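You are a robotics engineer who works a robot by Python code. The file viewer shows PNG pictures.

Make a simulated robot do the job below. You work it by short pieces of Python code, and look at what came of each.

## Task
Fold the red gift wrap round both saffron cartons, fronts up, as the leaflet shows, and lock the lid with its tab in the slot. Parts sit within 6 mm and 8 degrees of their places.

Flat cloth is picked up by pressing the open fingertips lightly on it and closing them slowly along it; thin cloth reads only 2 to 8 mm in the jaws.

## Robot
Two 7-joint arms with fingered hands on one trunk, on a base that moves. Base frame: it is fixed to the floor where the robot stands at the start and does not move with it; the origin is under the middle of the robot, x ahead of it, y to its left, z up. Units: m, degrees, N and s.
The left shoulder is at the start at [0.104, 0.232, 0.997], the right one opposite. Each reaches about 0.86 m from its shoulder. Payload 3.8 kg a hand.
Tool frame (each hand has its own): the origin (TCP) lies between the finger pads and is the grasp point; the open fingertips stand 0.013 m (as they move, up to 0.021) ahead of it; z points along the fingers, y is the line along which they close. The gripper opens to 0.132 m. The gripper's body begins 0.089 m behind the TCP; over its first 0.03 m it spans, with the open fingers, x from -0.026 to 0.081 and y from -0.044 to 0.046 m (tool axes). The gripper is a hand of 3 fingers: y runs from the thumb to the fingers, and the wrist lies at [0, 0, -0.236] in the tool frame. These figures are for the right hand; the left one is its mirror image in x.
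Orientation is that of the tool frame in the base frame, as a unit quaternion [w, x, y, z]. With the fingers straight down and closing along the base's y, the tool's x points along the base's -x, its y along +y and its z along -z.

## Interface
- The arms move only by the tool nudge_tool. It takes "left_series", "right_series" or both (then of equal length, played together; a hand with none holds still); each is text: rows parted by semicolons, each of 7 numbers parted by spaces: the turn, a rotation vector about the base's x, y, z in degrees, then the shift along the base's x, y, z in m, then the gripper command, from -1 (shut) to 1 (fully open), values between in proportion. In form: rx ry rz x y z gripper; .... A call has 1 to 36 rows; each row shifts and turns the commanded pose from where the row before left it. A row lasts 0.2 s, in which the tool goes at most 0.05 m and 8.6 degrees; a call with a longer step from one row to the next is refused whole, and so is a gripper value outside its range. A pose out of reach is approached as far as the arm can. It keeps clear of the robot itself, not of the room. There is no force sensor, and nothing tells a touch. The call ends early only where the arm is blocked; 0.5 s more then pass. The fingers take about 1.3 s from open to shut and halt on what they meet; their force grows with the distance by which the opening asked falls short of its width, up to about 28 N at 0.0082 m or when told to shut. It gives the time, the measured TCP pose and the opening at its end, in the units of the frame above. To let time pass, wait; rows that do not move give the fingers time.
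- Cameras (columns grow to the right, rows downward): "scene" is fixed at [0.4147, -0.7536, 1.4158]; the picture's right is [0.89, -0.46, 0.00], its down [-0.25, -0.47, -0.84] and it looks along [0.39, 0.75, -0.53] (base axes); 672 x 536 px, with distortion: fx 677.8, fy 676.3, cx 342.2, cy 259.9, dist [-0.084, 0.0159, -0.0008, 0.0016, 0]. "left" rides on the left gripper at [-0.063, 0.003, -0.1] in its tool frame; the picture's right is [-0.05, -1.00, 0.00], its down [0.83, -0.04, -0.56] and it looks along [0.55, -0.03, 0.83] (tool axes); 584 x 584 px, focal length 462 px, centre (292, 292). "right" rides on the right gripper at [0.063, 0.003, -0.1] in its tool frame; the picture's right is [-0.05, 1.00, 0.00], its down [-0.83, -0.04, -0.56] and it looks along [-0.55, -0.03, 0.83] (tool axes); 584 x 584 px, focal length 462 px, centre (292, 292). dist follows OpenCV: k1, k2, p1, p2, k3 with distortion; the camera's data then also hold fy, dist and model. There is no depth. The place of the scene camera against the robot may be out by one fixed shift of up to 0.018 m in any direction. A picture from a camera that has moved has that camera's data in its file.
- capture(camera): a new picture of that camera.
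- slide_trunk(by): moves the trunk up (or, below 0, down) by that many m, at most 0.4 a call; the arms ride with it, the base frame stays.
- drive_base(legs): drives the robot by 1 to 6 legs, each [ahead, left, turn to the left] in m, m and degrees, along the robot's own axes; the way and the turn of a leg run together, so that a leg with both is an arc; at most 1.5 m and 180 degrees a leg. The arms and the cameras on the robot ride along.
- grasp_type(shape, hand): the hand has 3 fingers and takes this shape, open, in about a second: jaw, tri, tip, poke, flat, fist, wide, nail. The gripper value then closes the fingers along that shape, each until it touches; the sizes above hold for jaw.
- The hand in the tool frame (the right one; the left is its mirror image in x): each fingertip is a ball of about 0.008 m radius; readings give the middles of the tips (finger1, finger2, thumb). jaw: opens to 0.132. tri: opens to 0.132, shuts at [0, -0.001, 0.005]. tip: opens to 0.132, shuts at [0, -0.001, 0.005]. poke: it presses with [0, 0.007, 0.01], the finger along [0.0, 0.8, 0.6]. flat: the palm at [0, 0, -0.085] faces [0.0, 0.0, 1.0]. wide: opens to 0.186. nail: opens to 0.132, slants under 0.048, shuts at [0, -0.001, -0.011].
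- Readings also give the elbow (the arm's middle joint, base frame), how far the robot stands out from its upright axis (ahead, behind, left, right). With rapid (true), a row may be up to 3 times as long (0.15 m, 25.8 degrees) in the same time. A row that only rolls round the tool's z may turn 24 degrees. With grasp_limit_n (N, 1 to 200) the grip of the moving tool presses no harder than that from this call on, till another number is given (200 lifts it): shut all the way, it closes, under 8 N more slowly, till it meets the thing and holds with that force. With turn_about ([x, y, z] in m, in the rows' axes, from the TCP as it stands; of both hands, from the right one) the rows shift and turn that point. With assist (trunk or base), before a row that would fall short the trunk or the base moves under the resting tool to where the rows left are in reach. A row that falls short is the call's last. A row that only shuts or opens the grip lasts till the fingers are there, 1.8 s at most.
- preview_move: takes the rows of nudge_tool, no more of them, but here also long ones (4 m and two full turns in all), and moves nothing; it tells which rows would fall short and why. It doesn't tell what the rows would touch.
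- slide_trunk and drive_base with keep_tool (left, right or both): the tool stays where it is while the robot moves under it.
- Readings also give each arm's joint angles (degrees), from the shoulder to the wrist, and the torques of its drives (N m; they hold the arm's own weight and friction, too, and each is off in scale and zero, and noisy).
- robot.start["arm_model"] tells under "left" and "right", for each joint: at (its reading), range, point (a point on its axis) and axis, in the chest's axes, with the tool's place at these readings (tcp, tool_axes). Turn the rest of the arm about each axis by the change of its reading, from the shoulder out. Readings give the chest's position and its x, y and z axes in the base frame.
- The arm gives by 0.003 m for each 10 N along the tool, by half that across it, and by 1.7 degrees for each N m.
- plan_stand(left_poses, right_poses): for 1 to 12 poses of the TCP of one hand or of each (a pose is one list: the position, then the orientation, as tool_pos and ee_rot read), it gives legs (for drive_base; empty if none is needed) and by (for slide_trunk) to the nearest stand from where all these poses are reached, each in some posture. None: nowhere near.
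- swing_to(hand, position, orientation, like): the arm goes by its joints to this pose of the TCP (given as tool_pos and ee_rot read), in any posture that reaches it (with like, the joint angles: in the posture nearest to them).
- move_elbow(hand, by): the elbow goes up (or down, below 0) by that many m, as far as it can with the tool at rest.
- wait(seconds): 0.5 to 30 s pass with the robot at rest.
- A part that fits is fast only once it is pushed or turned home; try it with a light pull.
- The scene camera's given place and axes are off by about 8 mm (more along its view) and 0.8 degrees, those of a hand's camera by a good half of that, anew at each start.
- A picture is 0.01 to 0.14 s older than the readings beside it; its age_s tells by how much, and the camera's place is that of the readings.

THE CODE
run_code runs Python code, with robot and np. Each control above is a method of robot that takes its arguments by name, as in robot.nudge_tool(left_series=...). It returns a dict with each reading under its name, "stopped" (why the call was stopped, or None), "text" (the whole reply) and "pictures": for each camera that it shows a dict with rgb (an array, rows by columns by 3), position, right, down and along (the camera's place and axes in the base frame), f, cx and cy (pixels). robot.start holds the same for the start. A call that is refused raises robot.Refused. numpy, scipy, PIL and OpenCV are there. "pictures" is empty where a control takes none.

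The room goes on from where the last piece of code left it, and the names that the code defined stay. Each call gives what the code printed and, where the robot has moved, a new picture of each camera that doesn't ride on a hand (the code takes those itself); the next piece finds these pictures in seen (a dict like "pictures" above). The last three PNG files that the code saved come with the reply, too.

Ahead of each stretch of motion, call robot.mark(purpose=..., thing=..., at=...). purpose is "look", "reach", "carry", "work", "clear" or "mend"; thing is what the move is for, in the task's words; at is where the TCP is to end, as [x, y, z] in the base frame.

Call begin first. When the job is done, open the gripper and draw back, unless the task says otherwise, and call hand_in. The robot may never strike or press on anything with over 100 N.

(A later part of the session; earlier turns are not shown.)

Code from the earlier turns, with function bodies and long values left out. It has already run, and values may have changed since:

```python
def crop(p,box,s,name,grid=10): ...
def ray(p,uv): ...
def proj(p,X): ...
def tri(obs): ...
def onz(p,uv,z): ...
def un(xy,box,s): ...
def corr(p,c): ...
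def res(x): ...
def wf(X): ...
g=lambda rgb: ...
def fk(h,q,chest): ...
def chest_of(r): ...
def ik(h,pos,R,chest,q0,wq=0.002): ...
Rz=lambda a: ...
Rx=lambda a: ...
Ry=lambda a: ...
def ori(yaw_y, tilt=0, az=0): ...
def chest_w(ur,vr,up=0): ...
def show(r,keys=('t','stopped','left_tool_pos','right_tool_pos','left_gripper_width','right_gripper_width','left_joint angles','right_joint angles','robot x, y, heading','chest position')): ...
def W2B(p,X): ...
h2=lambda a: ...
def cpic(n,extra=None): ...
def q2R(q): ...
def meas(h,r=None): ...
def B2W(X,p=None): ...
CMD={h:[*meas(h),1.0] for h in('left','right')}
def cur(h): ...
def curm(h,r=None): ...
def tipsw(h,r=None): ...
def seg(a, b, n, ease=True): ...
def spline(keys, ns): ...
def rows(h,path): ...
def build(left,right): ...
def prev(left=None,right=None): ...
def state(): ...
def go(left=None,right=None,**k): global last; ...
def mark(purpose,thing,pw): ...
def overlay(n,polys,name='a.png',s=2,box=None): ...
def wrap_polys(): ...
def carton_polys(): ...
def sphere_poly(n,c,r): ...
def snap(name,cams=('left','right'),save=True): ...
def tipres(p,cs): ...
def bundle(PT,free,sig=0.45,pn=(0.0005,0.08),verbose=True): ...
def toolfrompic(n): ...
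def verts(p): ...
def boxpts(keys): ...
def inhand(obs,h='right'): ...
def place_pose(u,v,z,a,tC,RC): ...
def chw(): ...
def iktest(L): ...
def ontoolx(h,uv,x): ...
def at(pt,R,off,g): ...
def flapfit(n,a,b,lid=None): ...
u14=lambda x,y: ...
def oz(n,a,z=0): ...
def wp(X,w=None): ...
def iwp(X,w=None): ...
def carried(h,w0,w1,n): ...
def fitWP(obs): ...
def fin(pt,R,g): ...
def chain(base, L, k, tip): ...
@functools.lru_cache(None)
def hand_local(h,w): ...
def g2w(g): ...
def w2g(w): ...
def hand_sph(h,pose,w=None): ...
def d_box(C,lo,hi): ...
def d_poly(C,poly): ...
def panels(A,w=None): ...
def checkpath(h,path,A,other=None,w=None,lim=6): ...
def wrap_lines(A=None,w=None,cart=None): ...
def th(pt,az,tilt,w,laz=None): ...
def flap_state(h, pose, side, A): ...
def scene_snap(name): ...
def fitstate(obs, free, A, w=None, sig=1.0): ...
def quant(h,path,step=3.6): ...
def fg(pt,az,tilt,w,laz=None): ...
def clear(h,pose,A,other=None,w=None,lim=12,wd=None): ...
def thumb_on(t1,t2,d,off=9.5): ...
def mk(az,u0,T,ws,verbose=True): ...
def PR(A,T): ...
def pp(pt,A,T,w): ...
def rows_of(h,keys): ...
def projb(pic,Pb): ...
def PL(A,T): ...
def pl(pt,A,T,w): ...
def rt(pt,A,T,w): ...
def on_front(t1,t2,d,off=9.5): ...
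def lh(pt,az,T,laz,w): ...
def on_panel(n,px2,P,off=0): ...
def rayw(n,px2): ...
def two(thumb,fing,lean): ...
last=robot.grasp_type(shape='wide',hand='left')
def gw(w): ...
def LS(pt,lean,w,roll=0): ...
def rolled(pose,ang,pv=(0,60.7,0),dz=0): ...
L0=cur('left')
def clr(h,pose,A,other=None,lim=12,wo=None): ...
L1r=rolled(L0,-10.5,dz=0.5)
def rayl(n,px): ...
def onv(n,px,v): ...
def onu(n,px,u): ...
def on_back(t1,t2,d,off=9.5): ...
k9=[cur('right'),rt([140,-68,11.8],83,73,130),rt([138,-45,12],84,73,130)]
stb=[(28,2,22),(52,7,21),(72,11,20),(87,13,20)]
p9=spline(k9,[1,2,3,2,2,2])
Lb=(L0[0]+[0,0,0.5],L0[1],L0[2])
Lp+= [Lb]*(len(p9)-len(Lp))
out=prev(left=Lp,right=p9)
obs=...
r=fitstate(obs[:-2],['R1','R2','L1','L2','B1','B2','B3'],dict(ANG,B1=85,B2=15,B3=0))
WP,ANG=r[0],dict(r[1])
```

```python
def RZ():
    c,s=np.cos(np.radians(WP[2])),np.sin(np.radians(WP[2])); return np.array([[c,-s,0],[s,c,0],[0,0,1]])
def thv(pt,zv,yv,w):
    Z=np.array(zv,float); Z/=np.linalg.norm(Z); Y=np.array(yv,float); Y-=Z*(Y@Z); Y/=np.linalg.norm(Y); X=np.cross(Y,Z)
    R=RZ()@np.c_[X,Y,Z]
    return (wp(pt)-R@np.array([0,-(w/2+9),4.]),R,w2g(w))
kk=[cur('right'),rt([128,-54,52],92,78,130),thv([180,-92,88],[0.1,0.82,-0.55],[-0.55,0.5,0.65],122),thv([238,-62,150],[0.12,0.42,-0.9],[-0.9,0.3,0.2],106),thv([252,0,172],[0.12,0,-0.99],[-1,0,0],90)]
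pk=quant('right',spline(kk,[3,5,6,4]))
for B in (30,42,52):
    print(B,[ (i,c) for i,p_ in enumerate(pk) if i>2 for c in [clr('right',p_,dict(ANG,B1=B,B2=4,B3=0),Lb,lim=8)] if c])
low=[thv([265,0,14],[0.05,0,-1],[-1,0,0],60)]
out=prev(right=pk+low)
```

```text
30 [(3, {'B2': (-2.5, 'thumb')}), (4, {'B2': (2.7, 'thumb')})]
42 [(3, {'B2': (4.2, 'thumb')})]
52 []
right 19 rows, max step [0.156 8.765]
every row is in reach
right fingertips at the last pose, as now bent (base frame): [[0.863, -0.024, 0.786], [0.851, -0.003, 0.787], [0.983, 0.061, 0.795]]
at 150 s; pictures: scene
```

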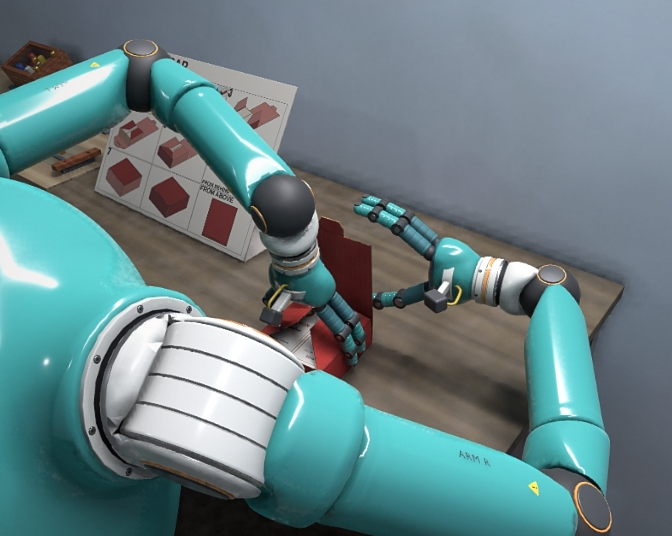

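```python
kk[2]=thv([176,-96,84],[0.1,0.82,-0.55],[-0.55,0.5,0.65],122)
kk[1]=rt([130,-58,50],92,78,130)
pk=quant('right',spline(kk,[3,6,7,4]))
mark('reach','tab of the gift wrap',kk[-1][0])
go(right=pk)
snap('52')
print([np.round(iwp(t),1) for t in tipsw('right')])
```

```text
right 20 rows, max step [0.026 8.765]
Traceback (most recent call last):
  File "code118", line 5, in <module>
    go(right=pk)
    ~~^^^^^^^^^^
  File "code10", line 55, in go
    kw,end=build(left,right);r=robot.nudge_tool(**kw,**k);last=r
                               ~~~~~~~~~~~~~~~~^^^^^^^^^^
Refused: row 17 steps farther than a row can; nothing moved
at 150 s; pictures: scene
```

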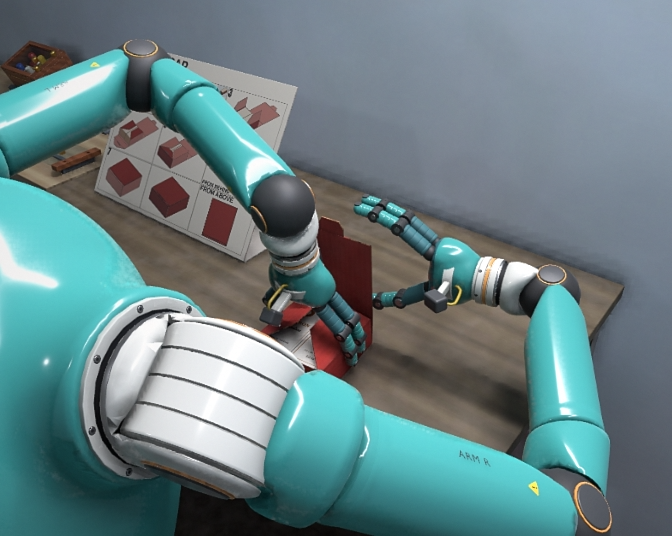

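```python
pk=quant('right',spline(kk,[3,6,7,5]))
mark('reach','tab of the gift wrap',kk[-1][0])
go(right=pk)
snap('52')
print([np.round(iwp(t),1) for t in tipsw('right')])
```

```text
right 21 rows, max step [0.026 7.012]
t 155.1
left meas [-37.7  32.2  29.2] err [1.4 1.3 1.7] rot err [-0.  -0.   0.2] w 0.116 q [120.4, 32.2, -91.0, 111.4, -102.3, 78.7, -156.3] elbow [-51. 307. 344.]
right meas [147.8  46.6 169.8] err [0.7 0.1 0.3] rot err [-0.4 -0.1  0.1] w 0.0894 q [114.7, 33.8, -59.2, 68.4, 80.4, -101.2, -127.9] elbow [ -50. -185.  328.]
[array([147.9, -12.6, 158. ]), array([148.7,  11.9, 158.4]), array([252. ,  -0.4, 171.5])]
at 155 s; pictures: scene, left.png, right.png
```

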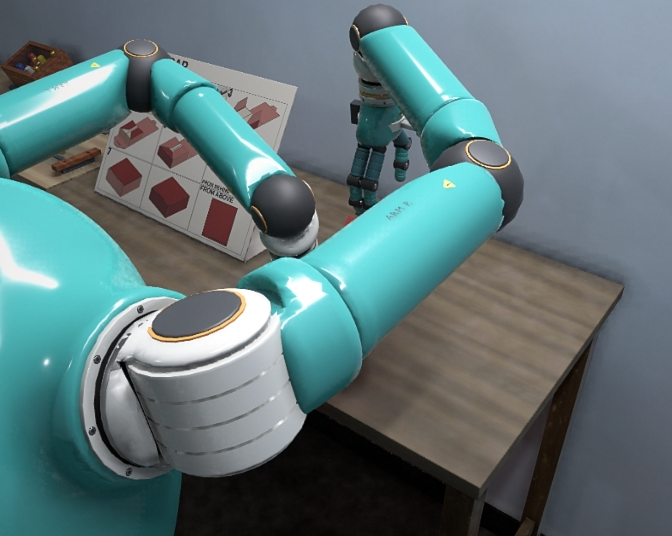

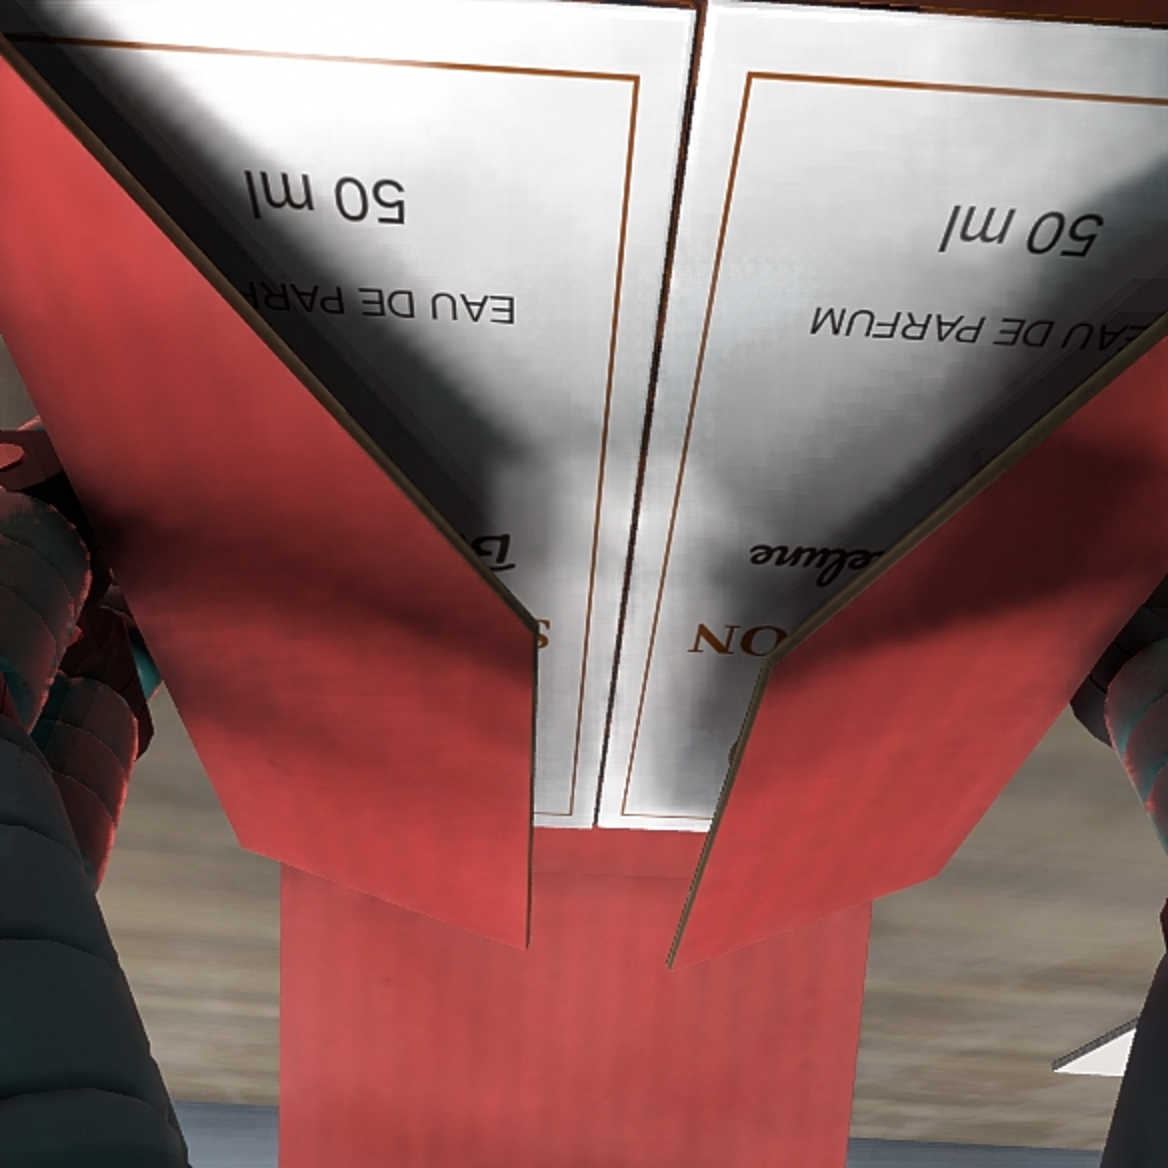

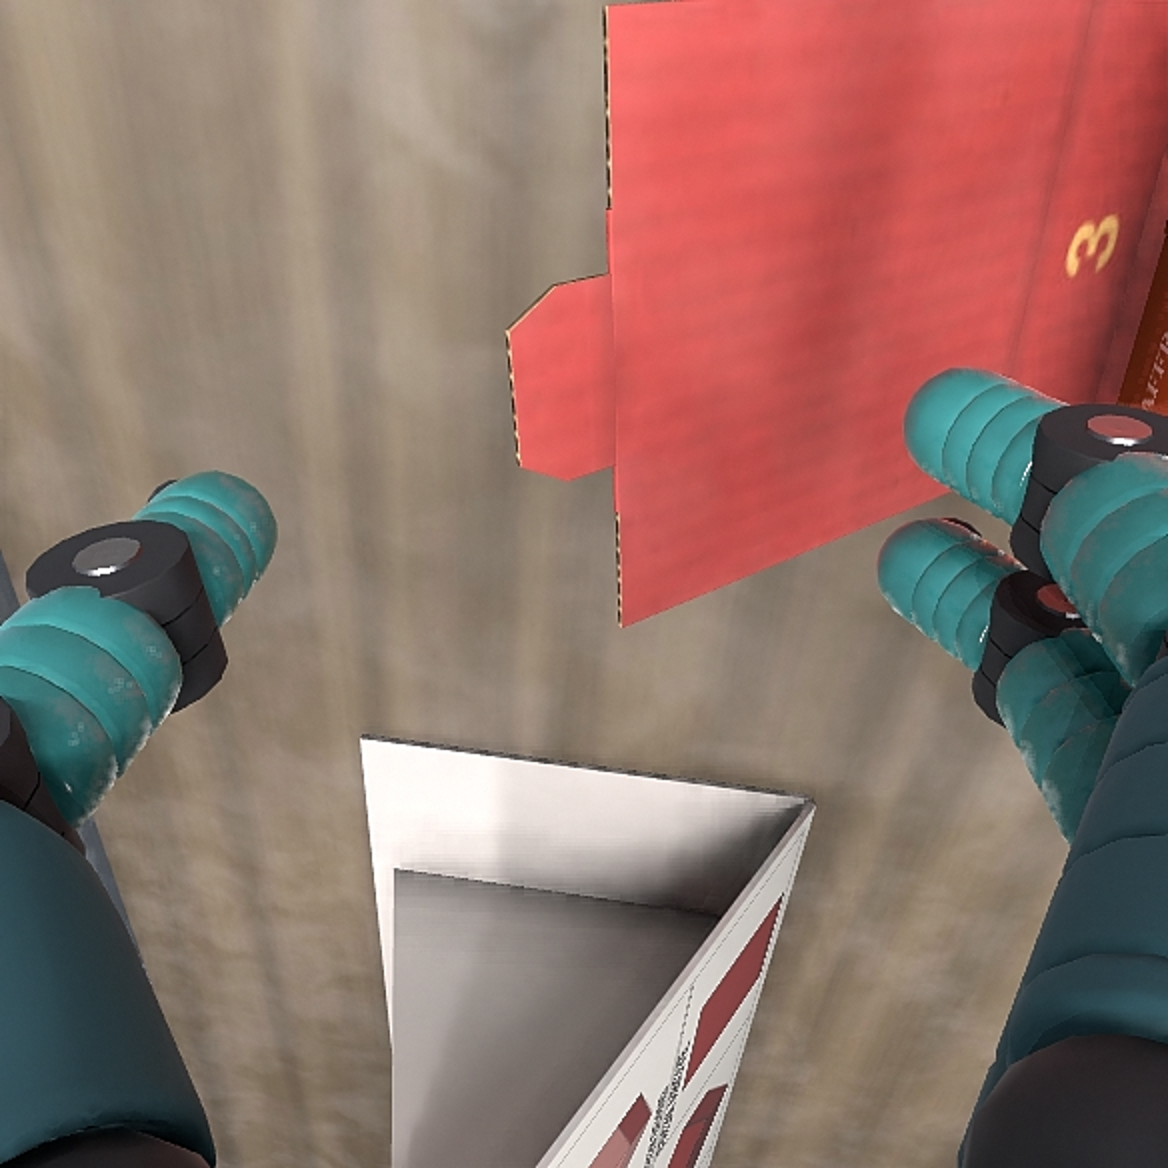

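```python
obs=[('right52','B2',3,(608,6)),('right52','B2',2,(622,628)),('right52','B3',3,(509,332)),('right52','B3',2,(520,466)),
     ('left52','R2',3,(537,627)),('left52','R2',2,(527,948)),('left52','R2',1,(241,847)),('left52','L2',3,(769,660)),('left52','L2',2,(670,968)),('left52','L2',1,(935,878))]
r=fitstate(obs,['B1','B2','B3'],dict(ANG,B1=35,B2=2,B3=0))
print(np.round([iwp(p) for p in panels(r[1],r[0])['B3']],1))
for p_ in [(1090,0),(1010,365)]:
    o,d=rayl('right52',p_); 
    # intersect with cylinder radius 46.5 about B1
    a=d[0]**2+d[2]**2;b=2*((o[0]-65.7)*d[0]+o[2]*d[2]);c=(o[0]-65.7)**2+o[2]**2-46.5**2
    t=(-b-np.sqrt(max(b*b-4*a*c,0)))/2/a; X=o+t*d; print(np.round(X,1),np.degrees(np.arctan2(X[2],X[0]-65.7)))
P=panels(r[1],r[0])
for p_ in [(608,210),(617,510),(610,273),(614,466),(553,285),(570,480)]: print(p_,np.round(on_panel('right52',p_,P['B3']),1))
```

```text
WP [-49.8  27.1   5.3] {'B1': 37.1, 'B2': 3.1, 'B3': -2.9} res [-0.2  0.1  0.1  0.2 -0.1 -0.2  0.3 -0.  -0.8 -0.9  0.4 -1.1  0.9  0.1  0.9  1.  -0.9  1.5 -0.7 -1.2]
[[198.9 -20.4 109.2]
 [198.9  18.5 109.2]
 [216.3  12.  122.4]
 [216.2 -14.  122.4]]
[101.9 -56.   29.2] 38.834469644290614
[101.9  26.2  29.2] 38.844543321721254
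(608, 210) [-30.2   0.9]
(617, 510) [29.1  0.7]
(610, 273) [-19.5   0.9]
(614, 466) [18.8  1.1]
(553, 285) [-19.4  12.6]
(570, 480) [19.  11.4]
at 155 s; pictures: none, as the robot has not moved
```

```python
WP,ANG=r[0],dict(r[1]); y=WP[2]
def tabpose(f,t,v=-0.5):
    """f,t = (u,z) of finger tips and thumb tip"""
    f=np.array([f[0],v,f[1]]); t=np.array([t[0],v,t[1]]); D=np.linalg.norm(f-t); Y=(f-t)/D
    Z=np.array([-Y[2],0,Y[0]]); Z=Z if Z[2]<0 else -Z
    R=RZ()@np.c_[np.cross(Y,Z),Y,Z]
    return (wp((f+t)/2)+R@np.array([0,0.5,-4.5]),R,w2g(D-17))
def fpos(L,s=127,off=10.5): 
    a=np.radians(L); return np.array([65.7+s*np.cos(a)-off*np.sin(a),s*np.sin(a)+off*np.cos(a)])
kt=[cur('right'),tabpose((152,122),(240,130))]
for L,D,dz in ((39,76,4),(30,66,3),(19,63,3),(8,63,3)):
    f=fpos(L); kt.append(tabpose(f,f+[D,dz]))
kt.append(tabpose((192.5,12.3),(255.5,15.5)))
for k,L in zip(kt[1:],(38,38,30,19,8,0)): print(np.round(iwp(k[0]),1),clr('right',k,dict(ANG,B1=L,B2=0,B3=0),Lb,lim=8))
pt=quant('right',spline(kt,[2,2,2,2,2,2]))
out=prev(right=pt)
if 'every row' in out['text']:
    mark('work','tab of the gift wrap',kt[-1][0])
    go(right=pt)
    snap('53',cams=('right',))
    print([np.round(iwp(t),1) for t in tipsw('right')])
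```

```text
[195.1  -0.5 130.4] {}
[195.1  -0.5  94.6] {'B2': (3.7, 'finger')}
[202.7  -0.5  78.6] {'B2': (1.4, 'finger'), 'B3': (2.7, 'thumb')}
[213.1  -0.5  57.2] {'B2': (1.3, 'finger'), 'B3': (-7.6, 'thumb')}
[220.8  -0.5  34. ] {'B2': (1.2, 'finger'), 'B3': (-3.6, 'thumb')}
[223.3  -0.5  18.4] {'table': (4.0, 'finger'), 'B2': (3.0, 'finger'), 'B3': (7.2, 'thumb')}
right 12 rows, max step [0.02  1.091]
every row is in reach
right fingertips at the last pose, as now bent (base frame): [[0.88, -0.015, 0.791], [0.869, 0.006, 0.791], [0.965, 0.048, 0.797]]
right 12 rows, max step [0.02  1.091]
t 157.9
left meas [-37.8  32.2  29.3] err [1.3 1.3 1.8] rot err [-0.2 -0.   0.2] w 0.116 q [120.4, 32.3, -90.9, 111.5, -102.2, 78.7, -156.3] elbow [-51. 307. 344.]
right meas [174.7  48.8  18.3] err [ 2.2  1.4 -0.1] rot err [-0.2  0.3 -0.3] w 0.032 q [105.0, 25.4, -64.7, 52.7, 75.7, -88.9, -137.0] elbow [ -55. -153.  255.]
[array([203.1, -10.9,  12.4]), array([201.8,  13.4,  11.9]), array([249.2,   0.5,  16. ])]
at 158 s; pictures: scene, right.png
```

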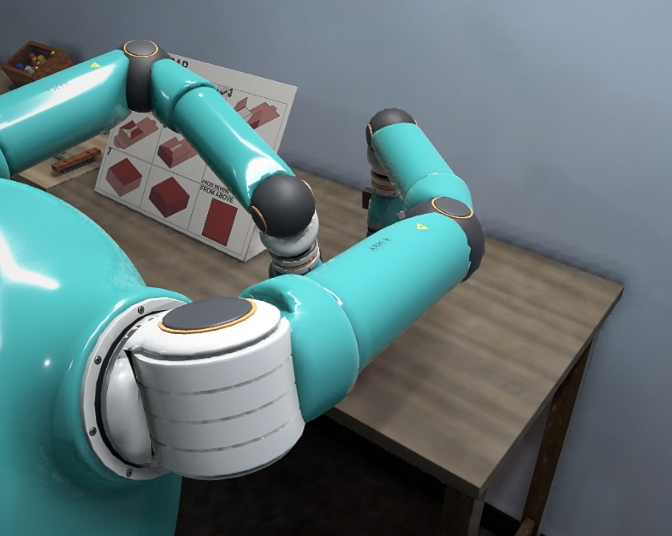

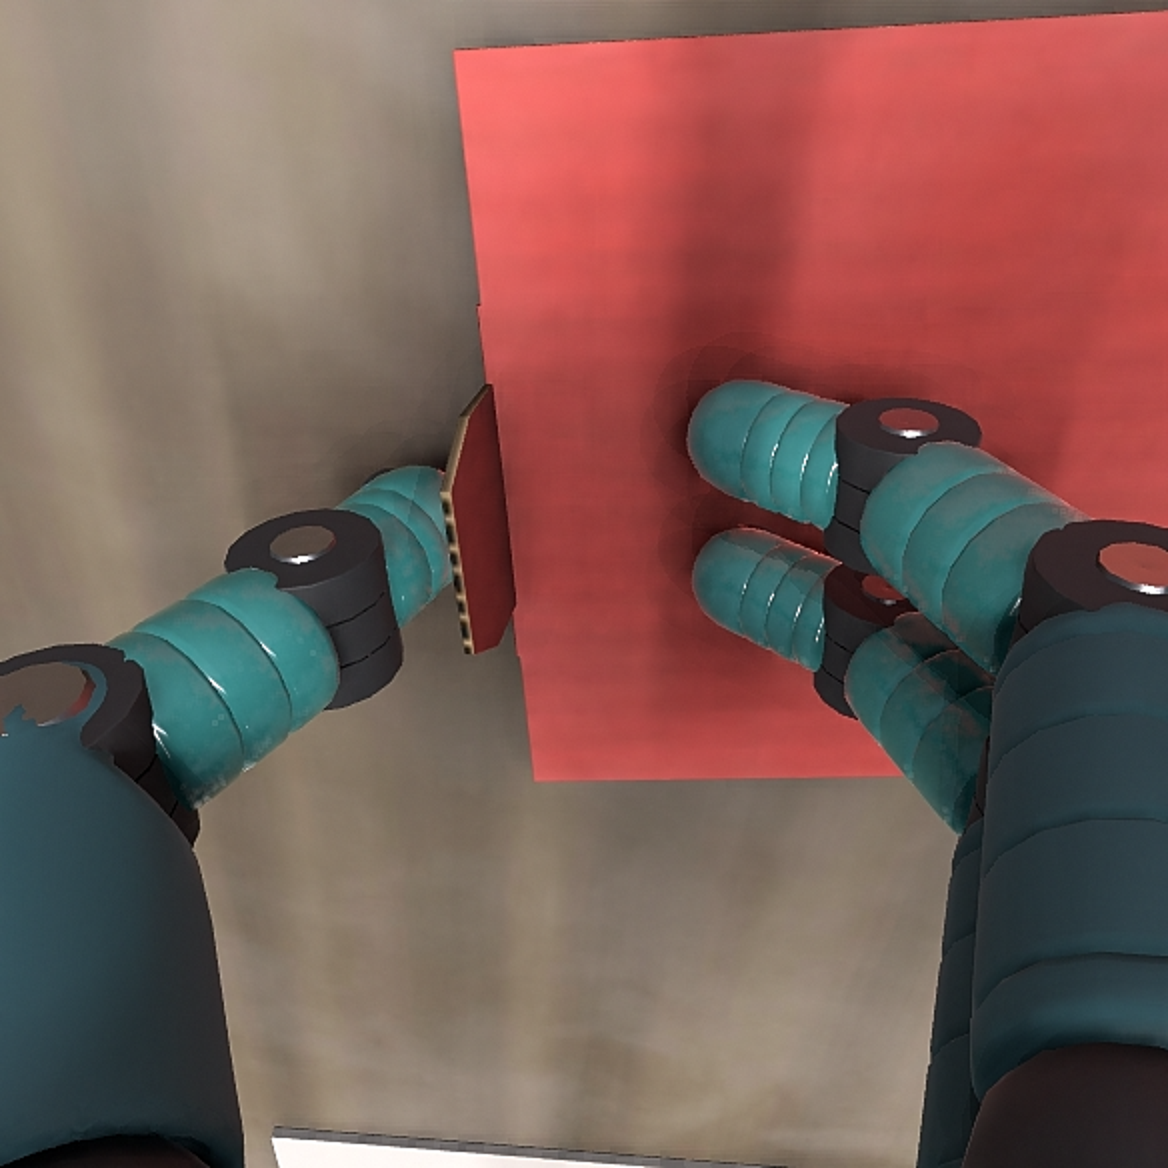

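```python
print([round(g2w(p_[2]),1) for p_ in pt], g2w(CMD['right'][2]), last['right_fingertips'])
obs=[('right53','B2',3,(454,50)),('right53','B2',2,(535,781)),('right53','B3',3,(446,490)),('right53','B3',2,(468,652))]
r=fitstate(obs,['B3'],dict(ANG,B1=0.5,B2=-0.5,B3=80))
print(np.round([iwp(p) for p in panels(r[1],r[0])['B3']],1))
print(np.round(iwp(oz('right53',(454,50),1.5)),1),np.round(iwp(oz('right53',(535,781),1.5)),1))
```

```text
[80, 71, 65, 59, 53, 46, 46, 46, 46, 46, 46, 46] 46 [[0.0117, 0.0227, 0.0049], [-0.0126, 0.0241, 0.0052], [0.0001, -0.0235, 0.0034]]
WP [-48.6  28.4   5.5] {'B3': 80.2} res [ 0.1  1.1 -0.2 -1.5 -0.5 -0.1  0.6 -0.6]
[[239.5 -17.5   0.4]
 [239.3  21.4   0.4]
 [243.1  15.   21.9]
 [243.1 -11.   21.9]]
[239.9 -58.    1.5] [239.5  64.8   1.5]
at 158 s; pictures: none, as the robot has not moved
```

```python
r0=cur('right'); du=wp([1,0,0])-wp([0,0,0])
r1=(r0[0]-14*du+[0,0,0.3],r0[1],r0[2])
mark('work','tab of the gift wrap',r1[0])
go(right=seg(r0,r1,3))
snap('54',cams=('right',))
print([np.round(iwp(t),1) for t in tipsw('right')])
```

```text
right 3 rows, max step [0.006 0.   ]
t 158.9
left meas [-37.8  32.2  29.3] err [1.3 1.3 1.8] rot err [-0.2 -0.   0.2] w 0.116 q [120.4, 32.2, -90.9, 111.4, -102.2, 78.7, -156.3] elbow [-51. 307. 344.]
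right meas [159.7  46.3  18.6] err [ 1.1  0.2 -0.1] rot err [-0.3  0.1 -0.3] w 0.0504 q [103.5, 28.0, -64.4, 59.8, 75.4, -89.7, -133.0] elbow [ -59. -172.  253.]
[array([180.4, -12.4,  12. ]), array([179.8,  11.7,  11.4]), array([246.8,  -0.7,  16.6])]
at 159 s; pictures: scene, right.png
```

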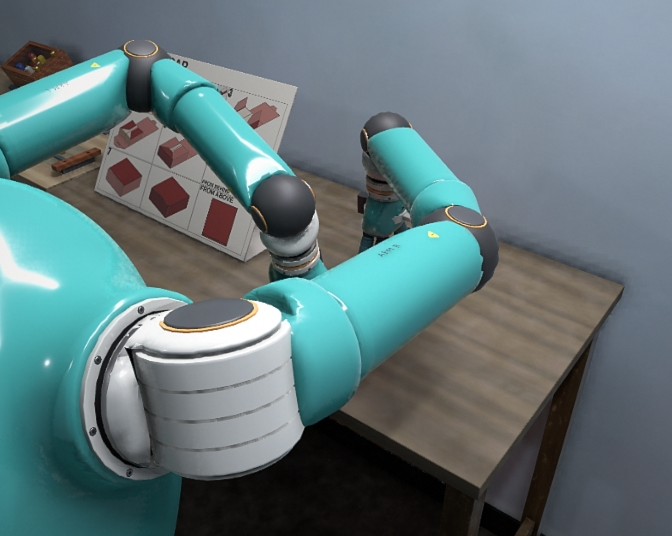

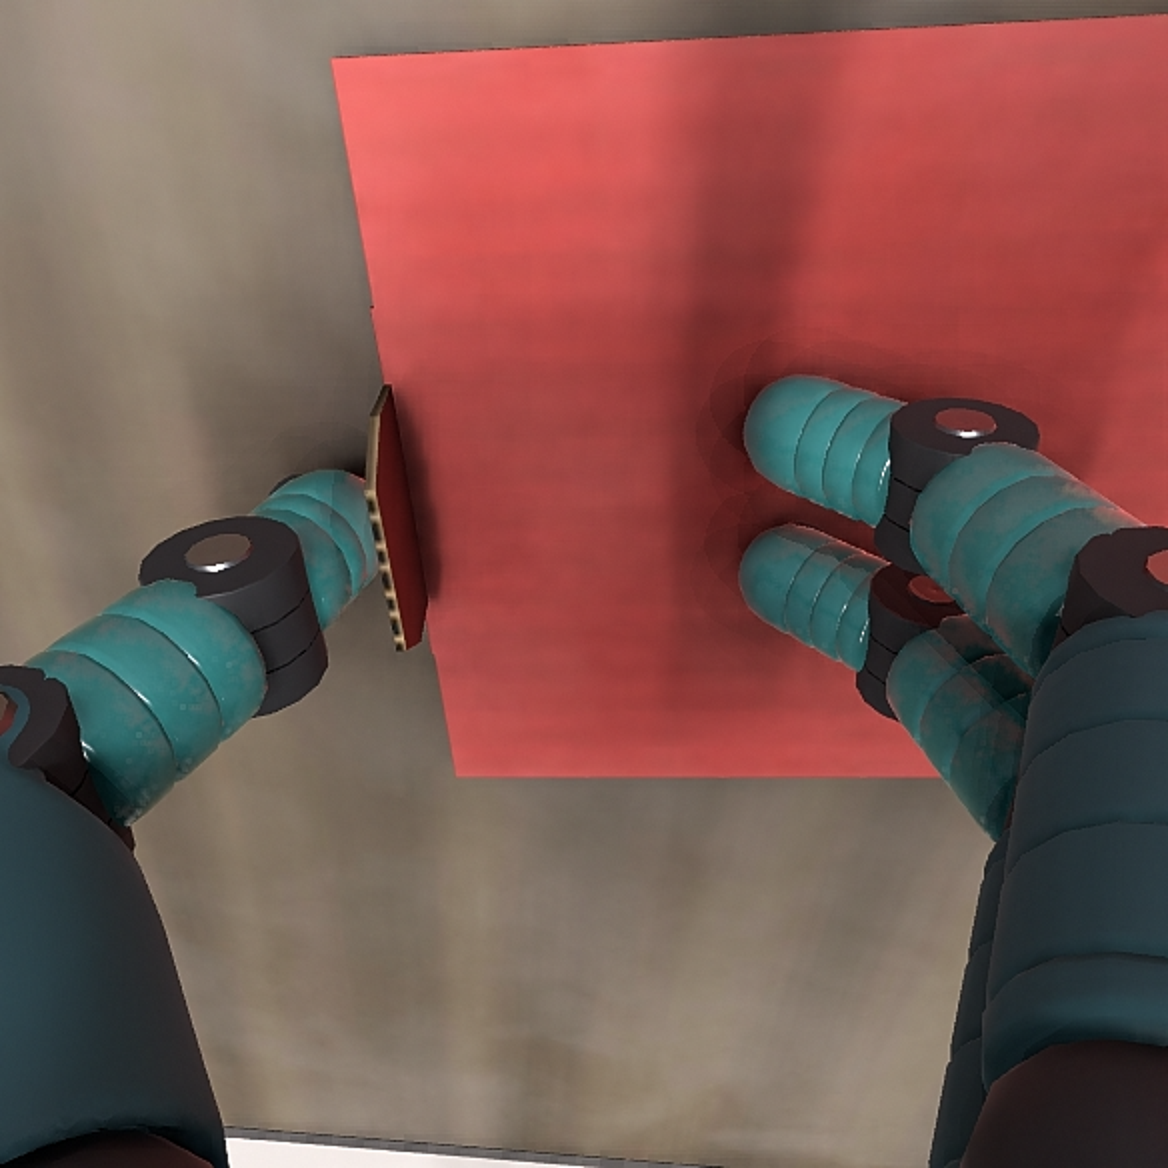

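```python
r0=cur('right')
r1=(r0[0]-13*du+[0,0,-0.6],r0[1],r0[2])
mark('work','tab of the gift wrap',r1[0])
go(right=seg(r0,r1,3))
snap('55',cams=('right',))
print([np.round(iwp(t),1) for t in tipsw('right')])
```

```text
right 3 rows, max step [0.005 0.   ]
t 160.1
left meas [-37.8  32.2  29.3] err [1.3 1.3 1.8] rot err [-0.1  0.1  0.1] w 0.116 q [120.4, 32.2, -90.9, 111.5, -102.3, 78.7, -156.3] elbow [-51. 307. 344.]
right meas [147.5  44.6  18.1] err [ 1.9 -0.3  0. ] rot err [-0.3  0.2 -0.1] w 0.0459 q [102.4, 29.8, -64.3, 64.8, 75.2, -90.3, -130.1] elbow [ -58. -182.  251.]
[array([168.2, -12.8,  11.8]), array([167.5,  11.1,  11. ]), array([230.4,  -0.5,  15. ])]
at 160 s; pictures: scene, right.png
```

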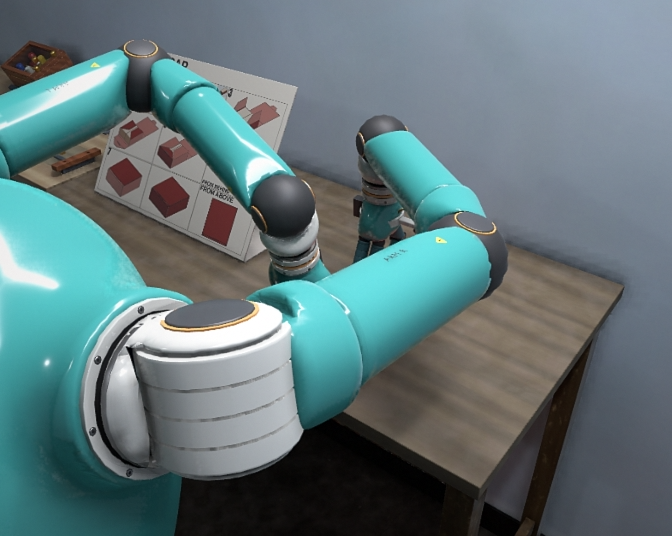

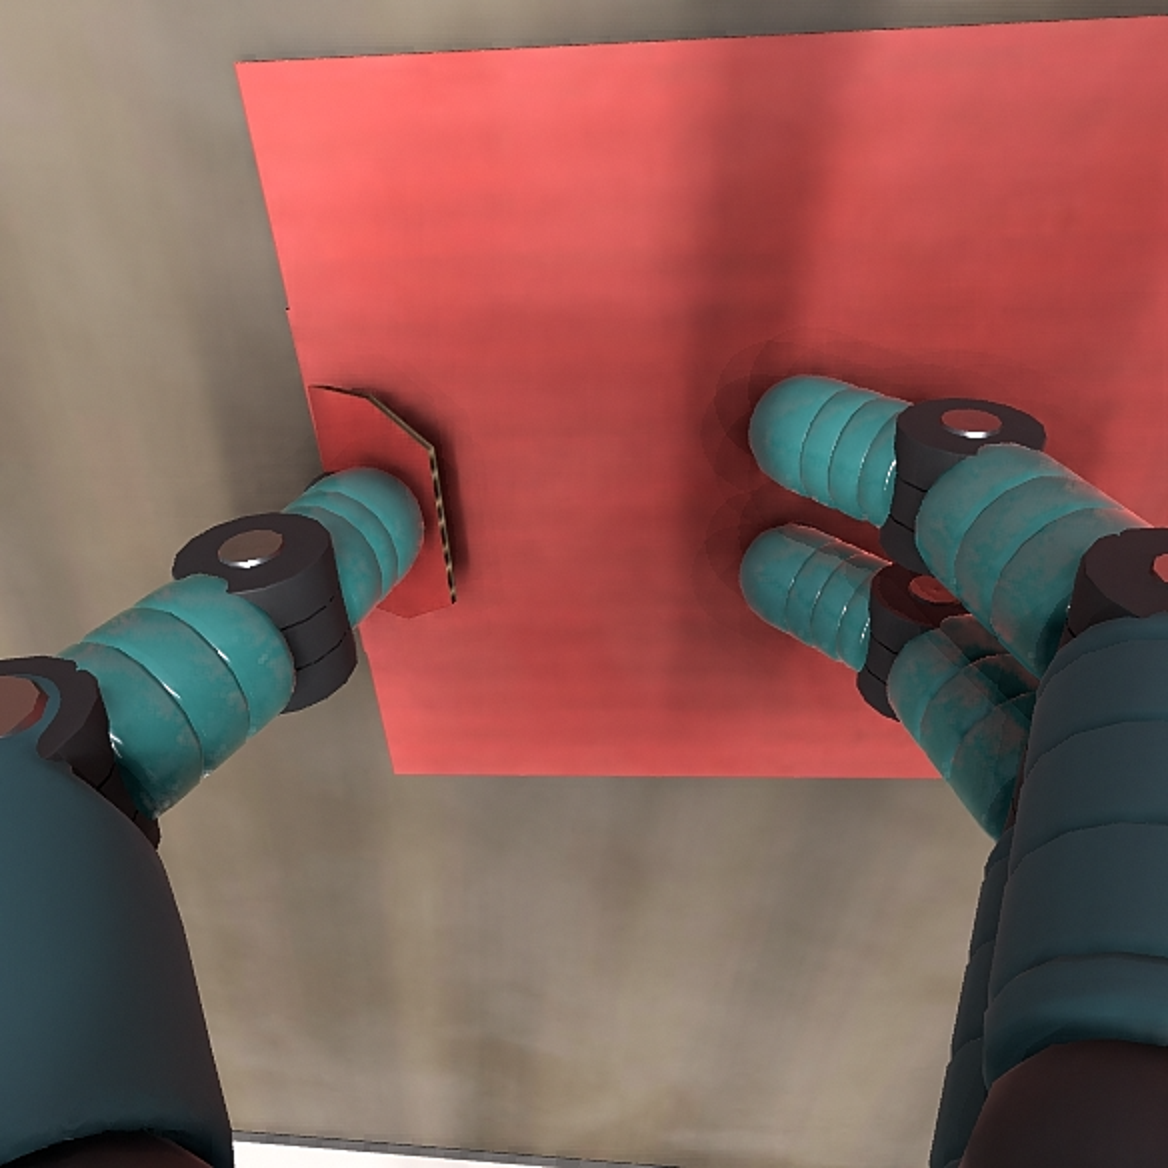

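```python
obs=[('right55','B2',3,(236,62)),('right55','B2',2,(395,773)),('right55','B3',3,(432,448)),('right55','B3',2,(453,601))]
r=fitstate(obs,['B3'],dict(ANG,B1=0.5,B2=-0.5,B3=140))
r0=cur('right'); Yv=r0[1][:,1]
r1=(r0[0]-Yv*17+[0,0,-0.5],r0[1],w2g(80))
mark('clear','tab of the gift wrap',r1[0])
go(right=seg(r0,r1,3,False))
snap('56',cams=('right',))
print([np.round(iwp(t),1) for t in tipsw('right')])
```

```text
WP [-50.4  28.7   5.2] {'B3': 153.0} res [-0.2 -0.3 -0.3  0.1 -0.3  0.2  0.8  0.3]
right 3 rows, max step [0.006 0.   ]
t 161.2
left meas [-37.6  32.2  29.2] err [1.6 1.3 1.7] rot err [-0.1  0.1  0.3] w 0.116 q [120.4, 32.2, -90.9, 111.4, -102.3, 78.7, -156.3] elbow [-51. 307. 344.]
right meas [163.6  47.6  18.6] err [1.  1.1 0.2] rot err [-0.1  0.2 -0.3] w 0.0788 q [103.8, 27.2, -64.2, 57.7, 75.3, -89.7, -134.2] elbow [ -57. -167.  254.]
[array([165.5, -11.5,  11.8]), array([166.6,  13.2,  11.6]), array([263.5,   0.3,  16.8])]
at 161 s; pictures: scene, right.png
```

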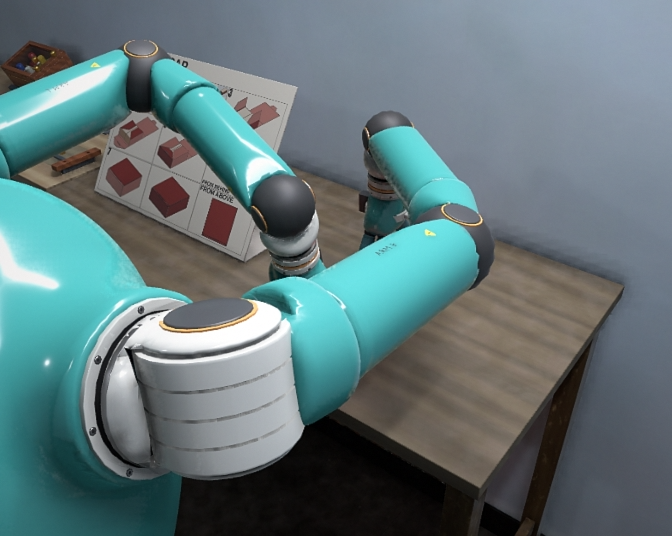

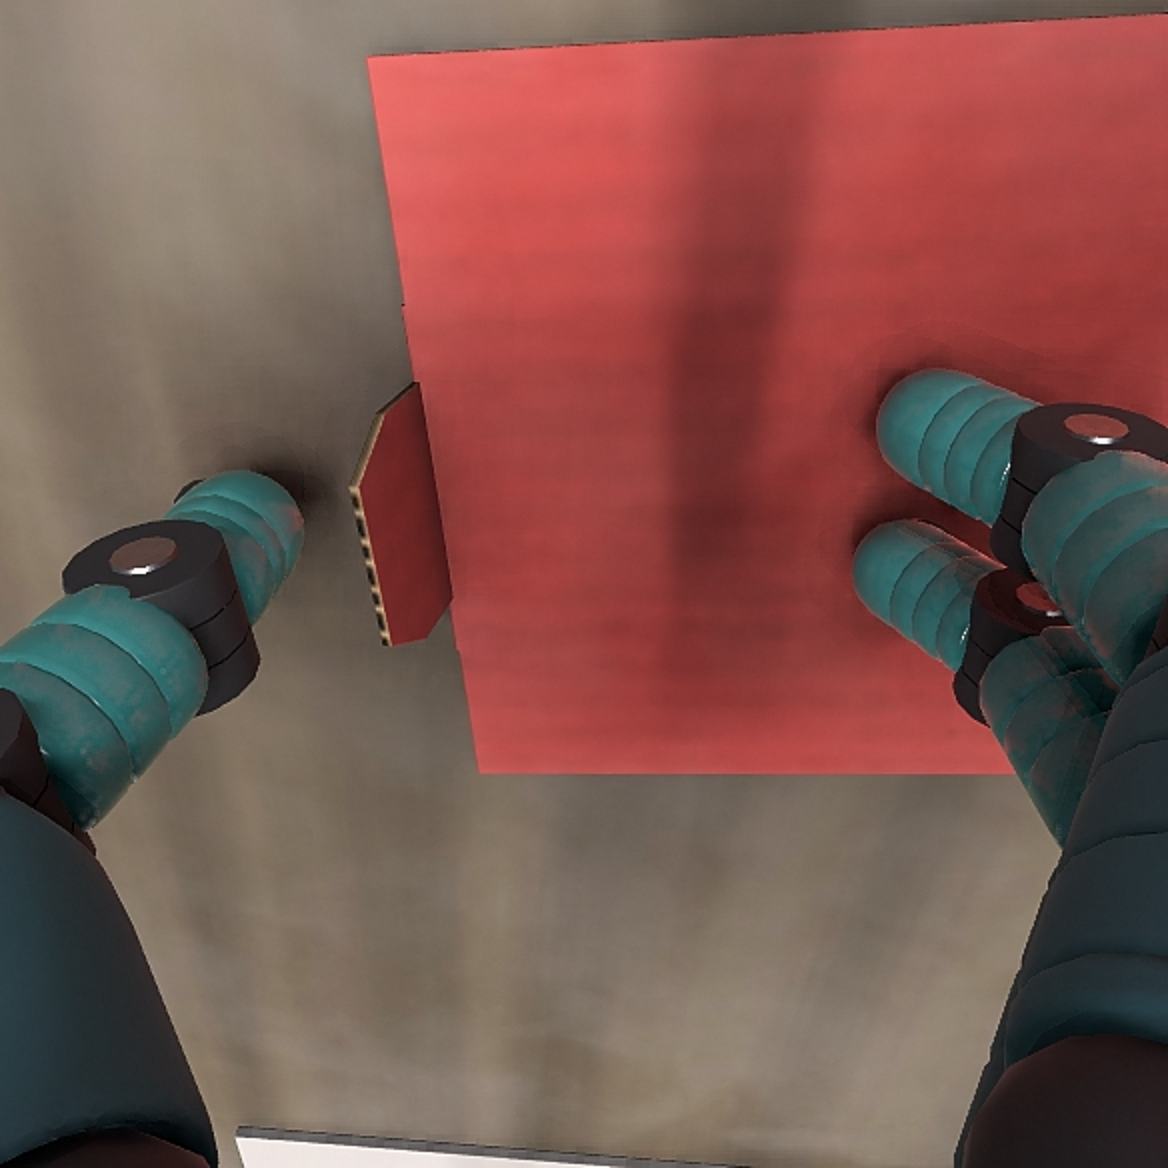

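```python
obs=[('right56','B2',3,(368,57)),('right56','B2',2,(481,773)),('right56','B3',3,(354,488)),('right56','B3',2,(387,645))]
r=fitstate(obs,['B3'],dict(ANG,B1=0.5,B2=-0.5,B3=75))
```

```text
WP [-49.7  27.4   5.5] {'B3': 75.7} res [ 0.1 -0.1 -0.  -0.1 -0.2 -0.1  0.2  0.5]
at 161 s; pictures: none, as the robot has not moved
```

```python
WP=np.array([-49.8,27.4,5.4]); y=WP[2]
kt=[cur('right'),tabpose((165,12),(241,16)),tabpose((165,12),(232,15)),tabpose((165,12),(227.5,12.6))]
pt=quant('right',spline(kt,[3,2,2]))
print([round(g2w(p_[2]),1) for p_ in pt])
mark('work','tab of the gift wrap',kt[-1][0])
go(right=pt)
snap('57',cams=('right',))
print([np.round(iwp(t),1) for t in tipsw('right')])
```

```text
[72, 65, 59, 54, 50, 50, 46]
right 7 rows, max step [0.004 1.007]
t 163.1
left meas [-38.   32.2  29.4] err [1.2 1.3 1.9] rot err [-0.1  0.1  0.3] w 0.1156 q [120.5, 32.3, -90.9, 111.6, -102.2, 78.7, -156.3] elbow [-53. 309. 342.]
right meas [145.7  45.1  17. ] err [ 0.6 -0.2  0.2] rot err [-0.3 -0.2 -0.4] w 0.0451 q [103.8, 28.7, -65.6, 61.4, 77.8, -90.7, -131.7] elbow [ -56. -174.  252.]
[array([165.9, -12.1,  12.2]), array([168.2,  11.4,  11.7]), array([227.1,  -1.3,  15.3])]
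at 163 s; pictures: scene, right.png
```

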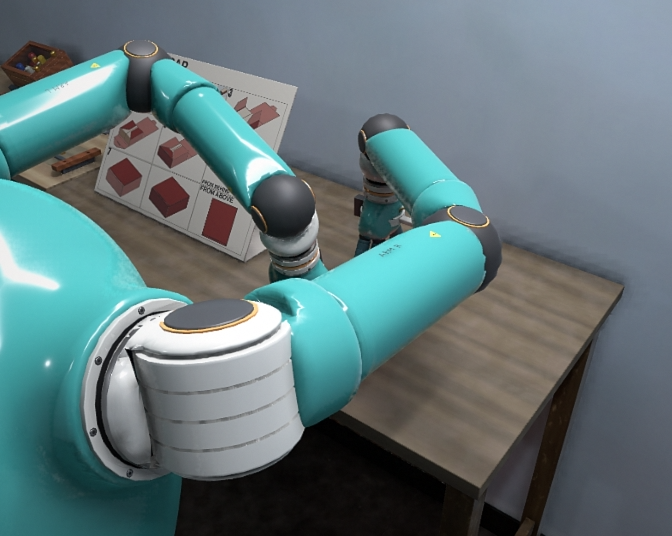

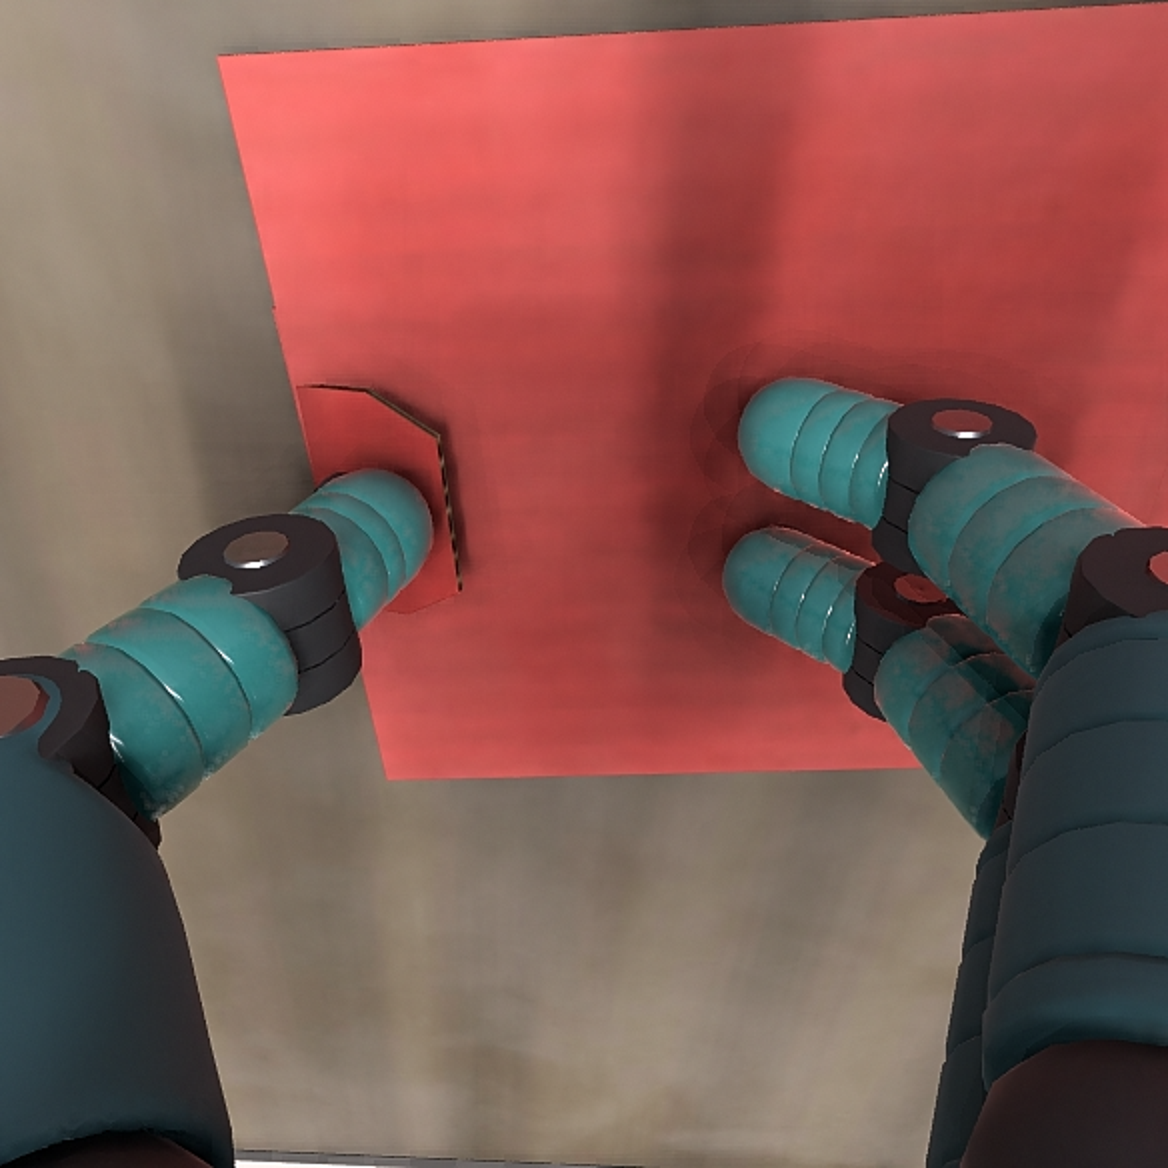

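```python
def tipz(w): return 4.5 if w<=132 else 4.5-17.2*((w-132)/51.)**1.6
def twow(thumb,fing,lean):
    a=np.array(thumb,float); b=np.array(fing,float); D=np.linalg.norm(b-a); Y=(b-a)/D
    z0=np.array([np.sin(np.radians(lean)),0,-np.cos(np.radians(lean))]); Z=z0-Y*(z0@Y); Z/=np.linalg.norm(Z); X=np.cross(Y,Z)
    w_=min(D-17,185)
    return (wp((a+b)/2-tipz(w_)*Z),RZ()@np.c_[X,Y,Z],gw(w_))
def wW(p): return (p[2]+1)*93
def clrL(p,A,other=None,lim=12): return clear('left',p,A,other=other,lim=lim,wd=min(wW(p),132))
hk=[(two_t,two_f,ln) for two_t,two_f,ln in [([12,91,24],[12,-88,25],14),([9,89,56],[9,-88,61],22),([5,65,64],[5,-65,70],31),([1,49,60],[1,-49,68],38),([-1,37,53],[-1,-37,61],43),([-2,29,47],[-2,-29,55.5],45)]]
kh=[cur('left')]+[twow(*a) for a in hk]
As=[dict(L1=58,R1=58),dict(L1=58,R1=58),dict(L1=66,R1=66,L2=68,R2=68),dict(L1=78,R1=78,L2=75,R2=75),dict(L1=86,R1=86,L2=84,R2=84),dict(L1=90,R1=90,L2=94,R2=94)]
A_=dict(ANG,F1=50,F2=50,B1=0,B2=0)
for k,a in zip(kh[1:],As): print(round(wW(k)),clrL(k,dict(A_,**a),cur('right'),lim=16))
ph=spline(kh,[3,3,3,2,2,2]); print([round(wW(p_),1) for p_ in ph])
for al,b1 in ((55,80),(50,78),(45,76)): print(al,{k:v for k,v in clrL(kh[-1],dict(A_,**As[-1],) | dict(B1=b1,B2=180-al-b1,B3=90),lim=30).items() if k[0]=='B'})
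out=prev(left=ph)
```

```text
162 {'table': (6.6, 'finger'), 'cartons': (4.0, 'thumb'), 'base': (10.4, 'finger'), 'L1': (-7.6, 'thumb'), 'L2': (-10.2, 'thumb'), 'R1': (-8.8, 'finger'), 'R2': (-8.9, 'finger')}
160 {'cartons': (12.4, 'thumb'), 'L1': (7.6, 'thumb'), 'L2': (-6.5, 'thumb'), 'R1': (7.3, 'finger'), 'R2': (-8.1, 'finger')}
113 {'L2': (0.8, 'thumb'), 'R2': (-0.4, 'finger')}
81 {'cartons': (13.6, 'finger'), 'L2': (-0.6, 'thumb'), 'R2': (-0.9, 'finger')}
57 {'cartons': (5.9, 'finger'), 'L2': (-2.3, 'thumb'), 'R2': (-3.1, 'finger')}
42 {'cartons': (0.1, 'finger'), 'L1': (13.5, 'thumb'), 'L2': (-1.7, 'thumb'), 'R1': (13.8, 'finger'), 'R2': (-2.3, 'finger')}
[124.8, 151.4, 162.0, 161.8, 161.1, 160.1, 150.9, 132.0, 113.1, 96.7, 81.3, 68.3, 57.4, 48.6, 41.6]
55 {'B3': (28.9, 'finger')}
50 {'B3': (20.8, 'finger')}
45 {'B2': (23.6, 'finger'), 'B3': (14.9, 'finger')}
left 15 rows, max step [0.015 3.675]
every row is in reach
left fingertips at the last pose, as now bent (base frame): [[0.751, -0.153, 0.833], [0.764, -0.142, 0.85], [0.692, -0.038, 0.823]]
at 164 s; pictures: scene
```

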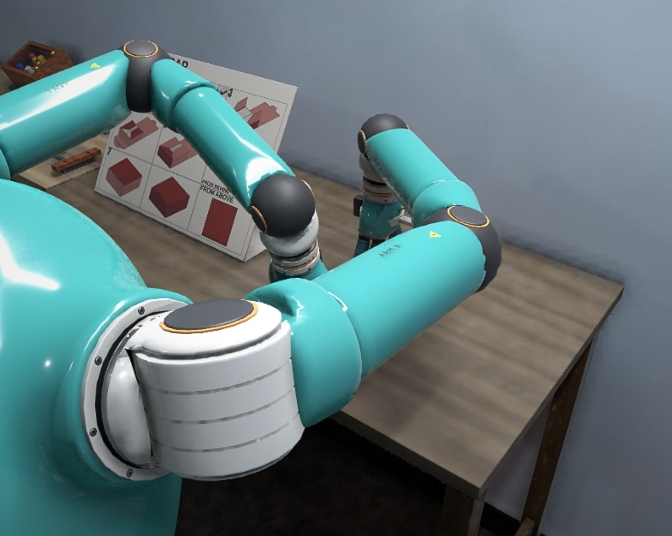

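```python
mark('work','side flaps 1 of the gift wrap',kh[-1][0])
go(left=ph)
snap('58')
print([np.round(iwp(t),1) for t in tipsw('left')],[np.round(iwp(t),1) for t in tipsw('right')])
```

```text
left 15 rows, max step [0.015 3.675]
t 167.0
left meas [-54.8  29.   59.7] err [0.2 1.6 5.3] rot err [ 1.2 -0.5  0.3] w 0.0427 q [126.9, 21.3, -100.6, 128.6, -130.0, 98.0, -121.2] elbow [-59. 242. 356.]
right meas [145.8  47.1  18.3] err [0.7 1.8 1.5] rot err [-0.3 -0.3 -0.3] w 0.0434 q [103.7, 28.7, -65.6, 61.5, 77.8, -90.7, -131.6] elbow [ -56. -174.  252.]
[array([-11.8, -17.3,  52.6]), array([  4.8, -14.7,  70. ]), array([-2.8, 35.7, 53.9])] [array([165.8, -10.3,  12.2]), array([165.9,  14. ,  11.9]), array([228.4,   0.9,  13.5])]
at 168 s; pictures: scene, left.png, right.png
```

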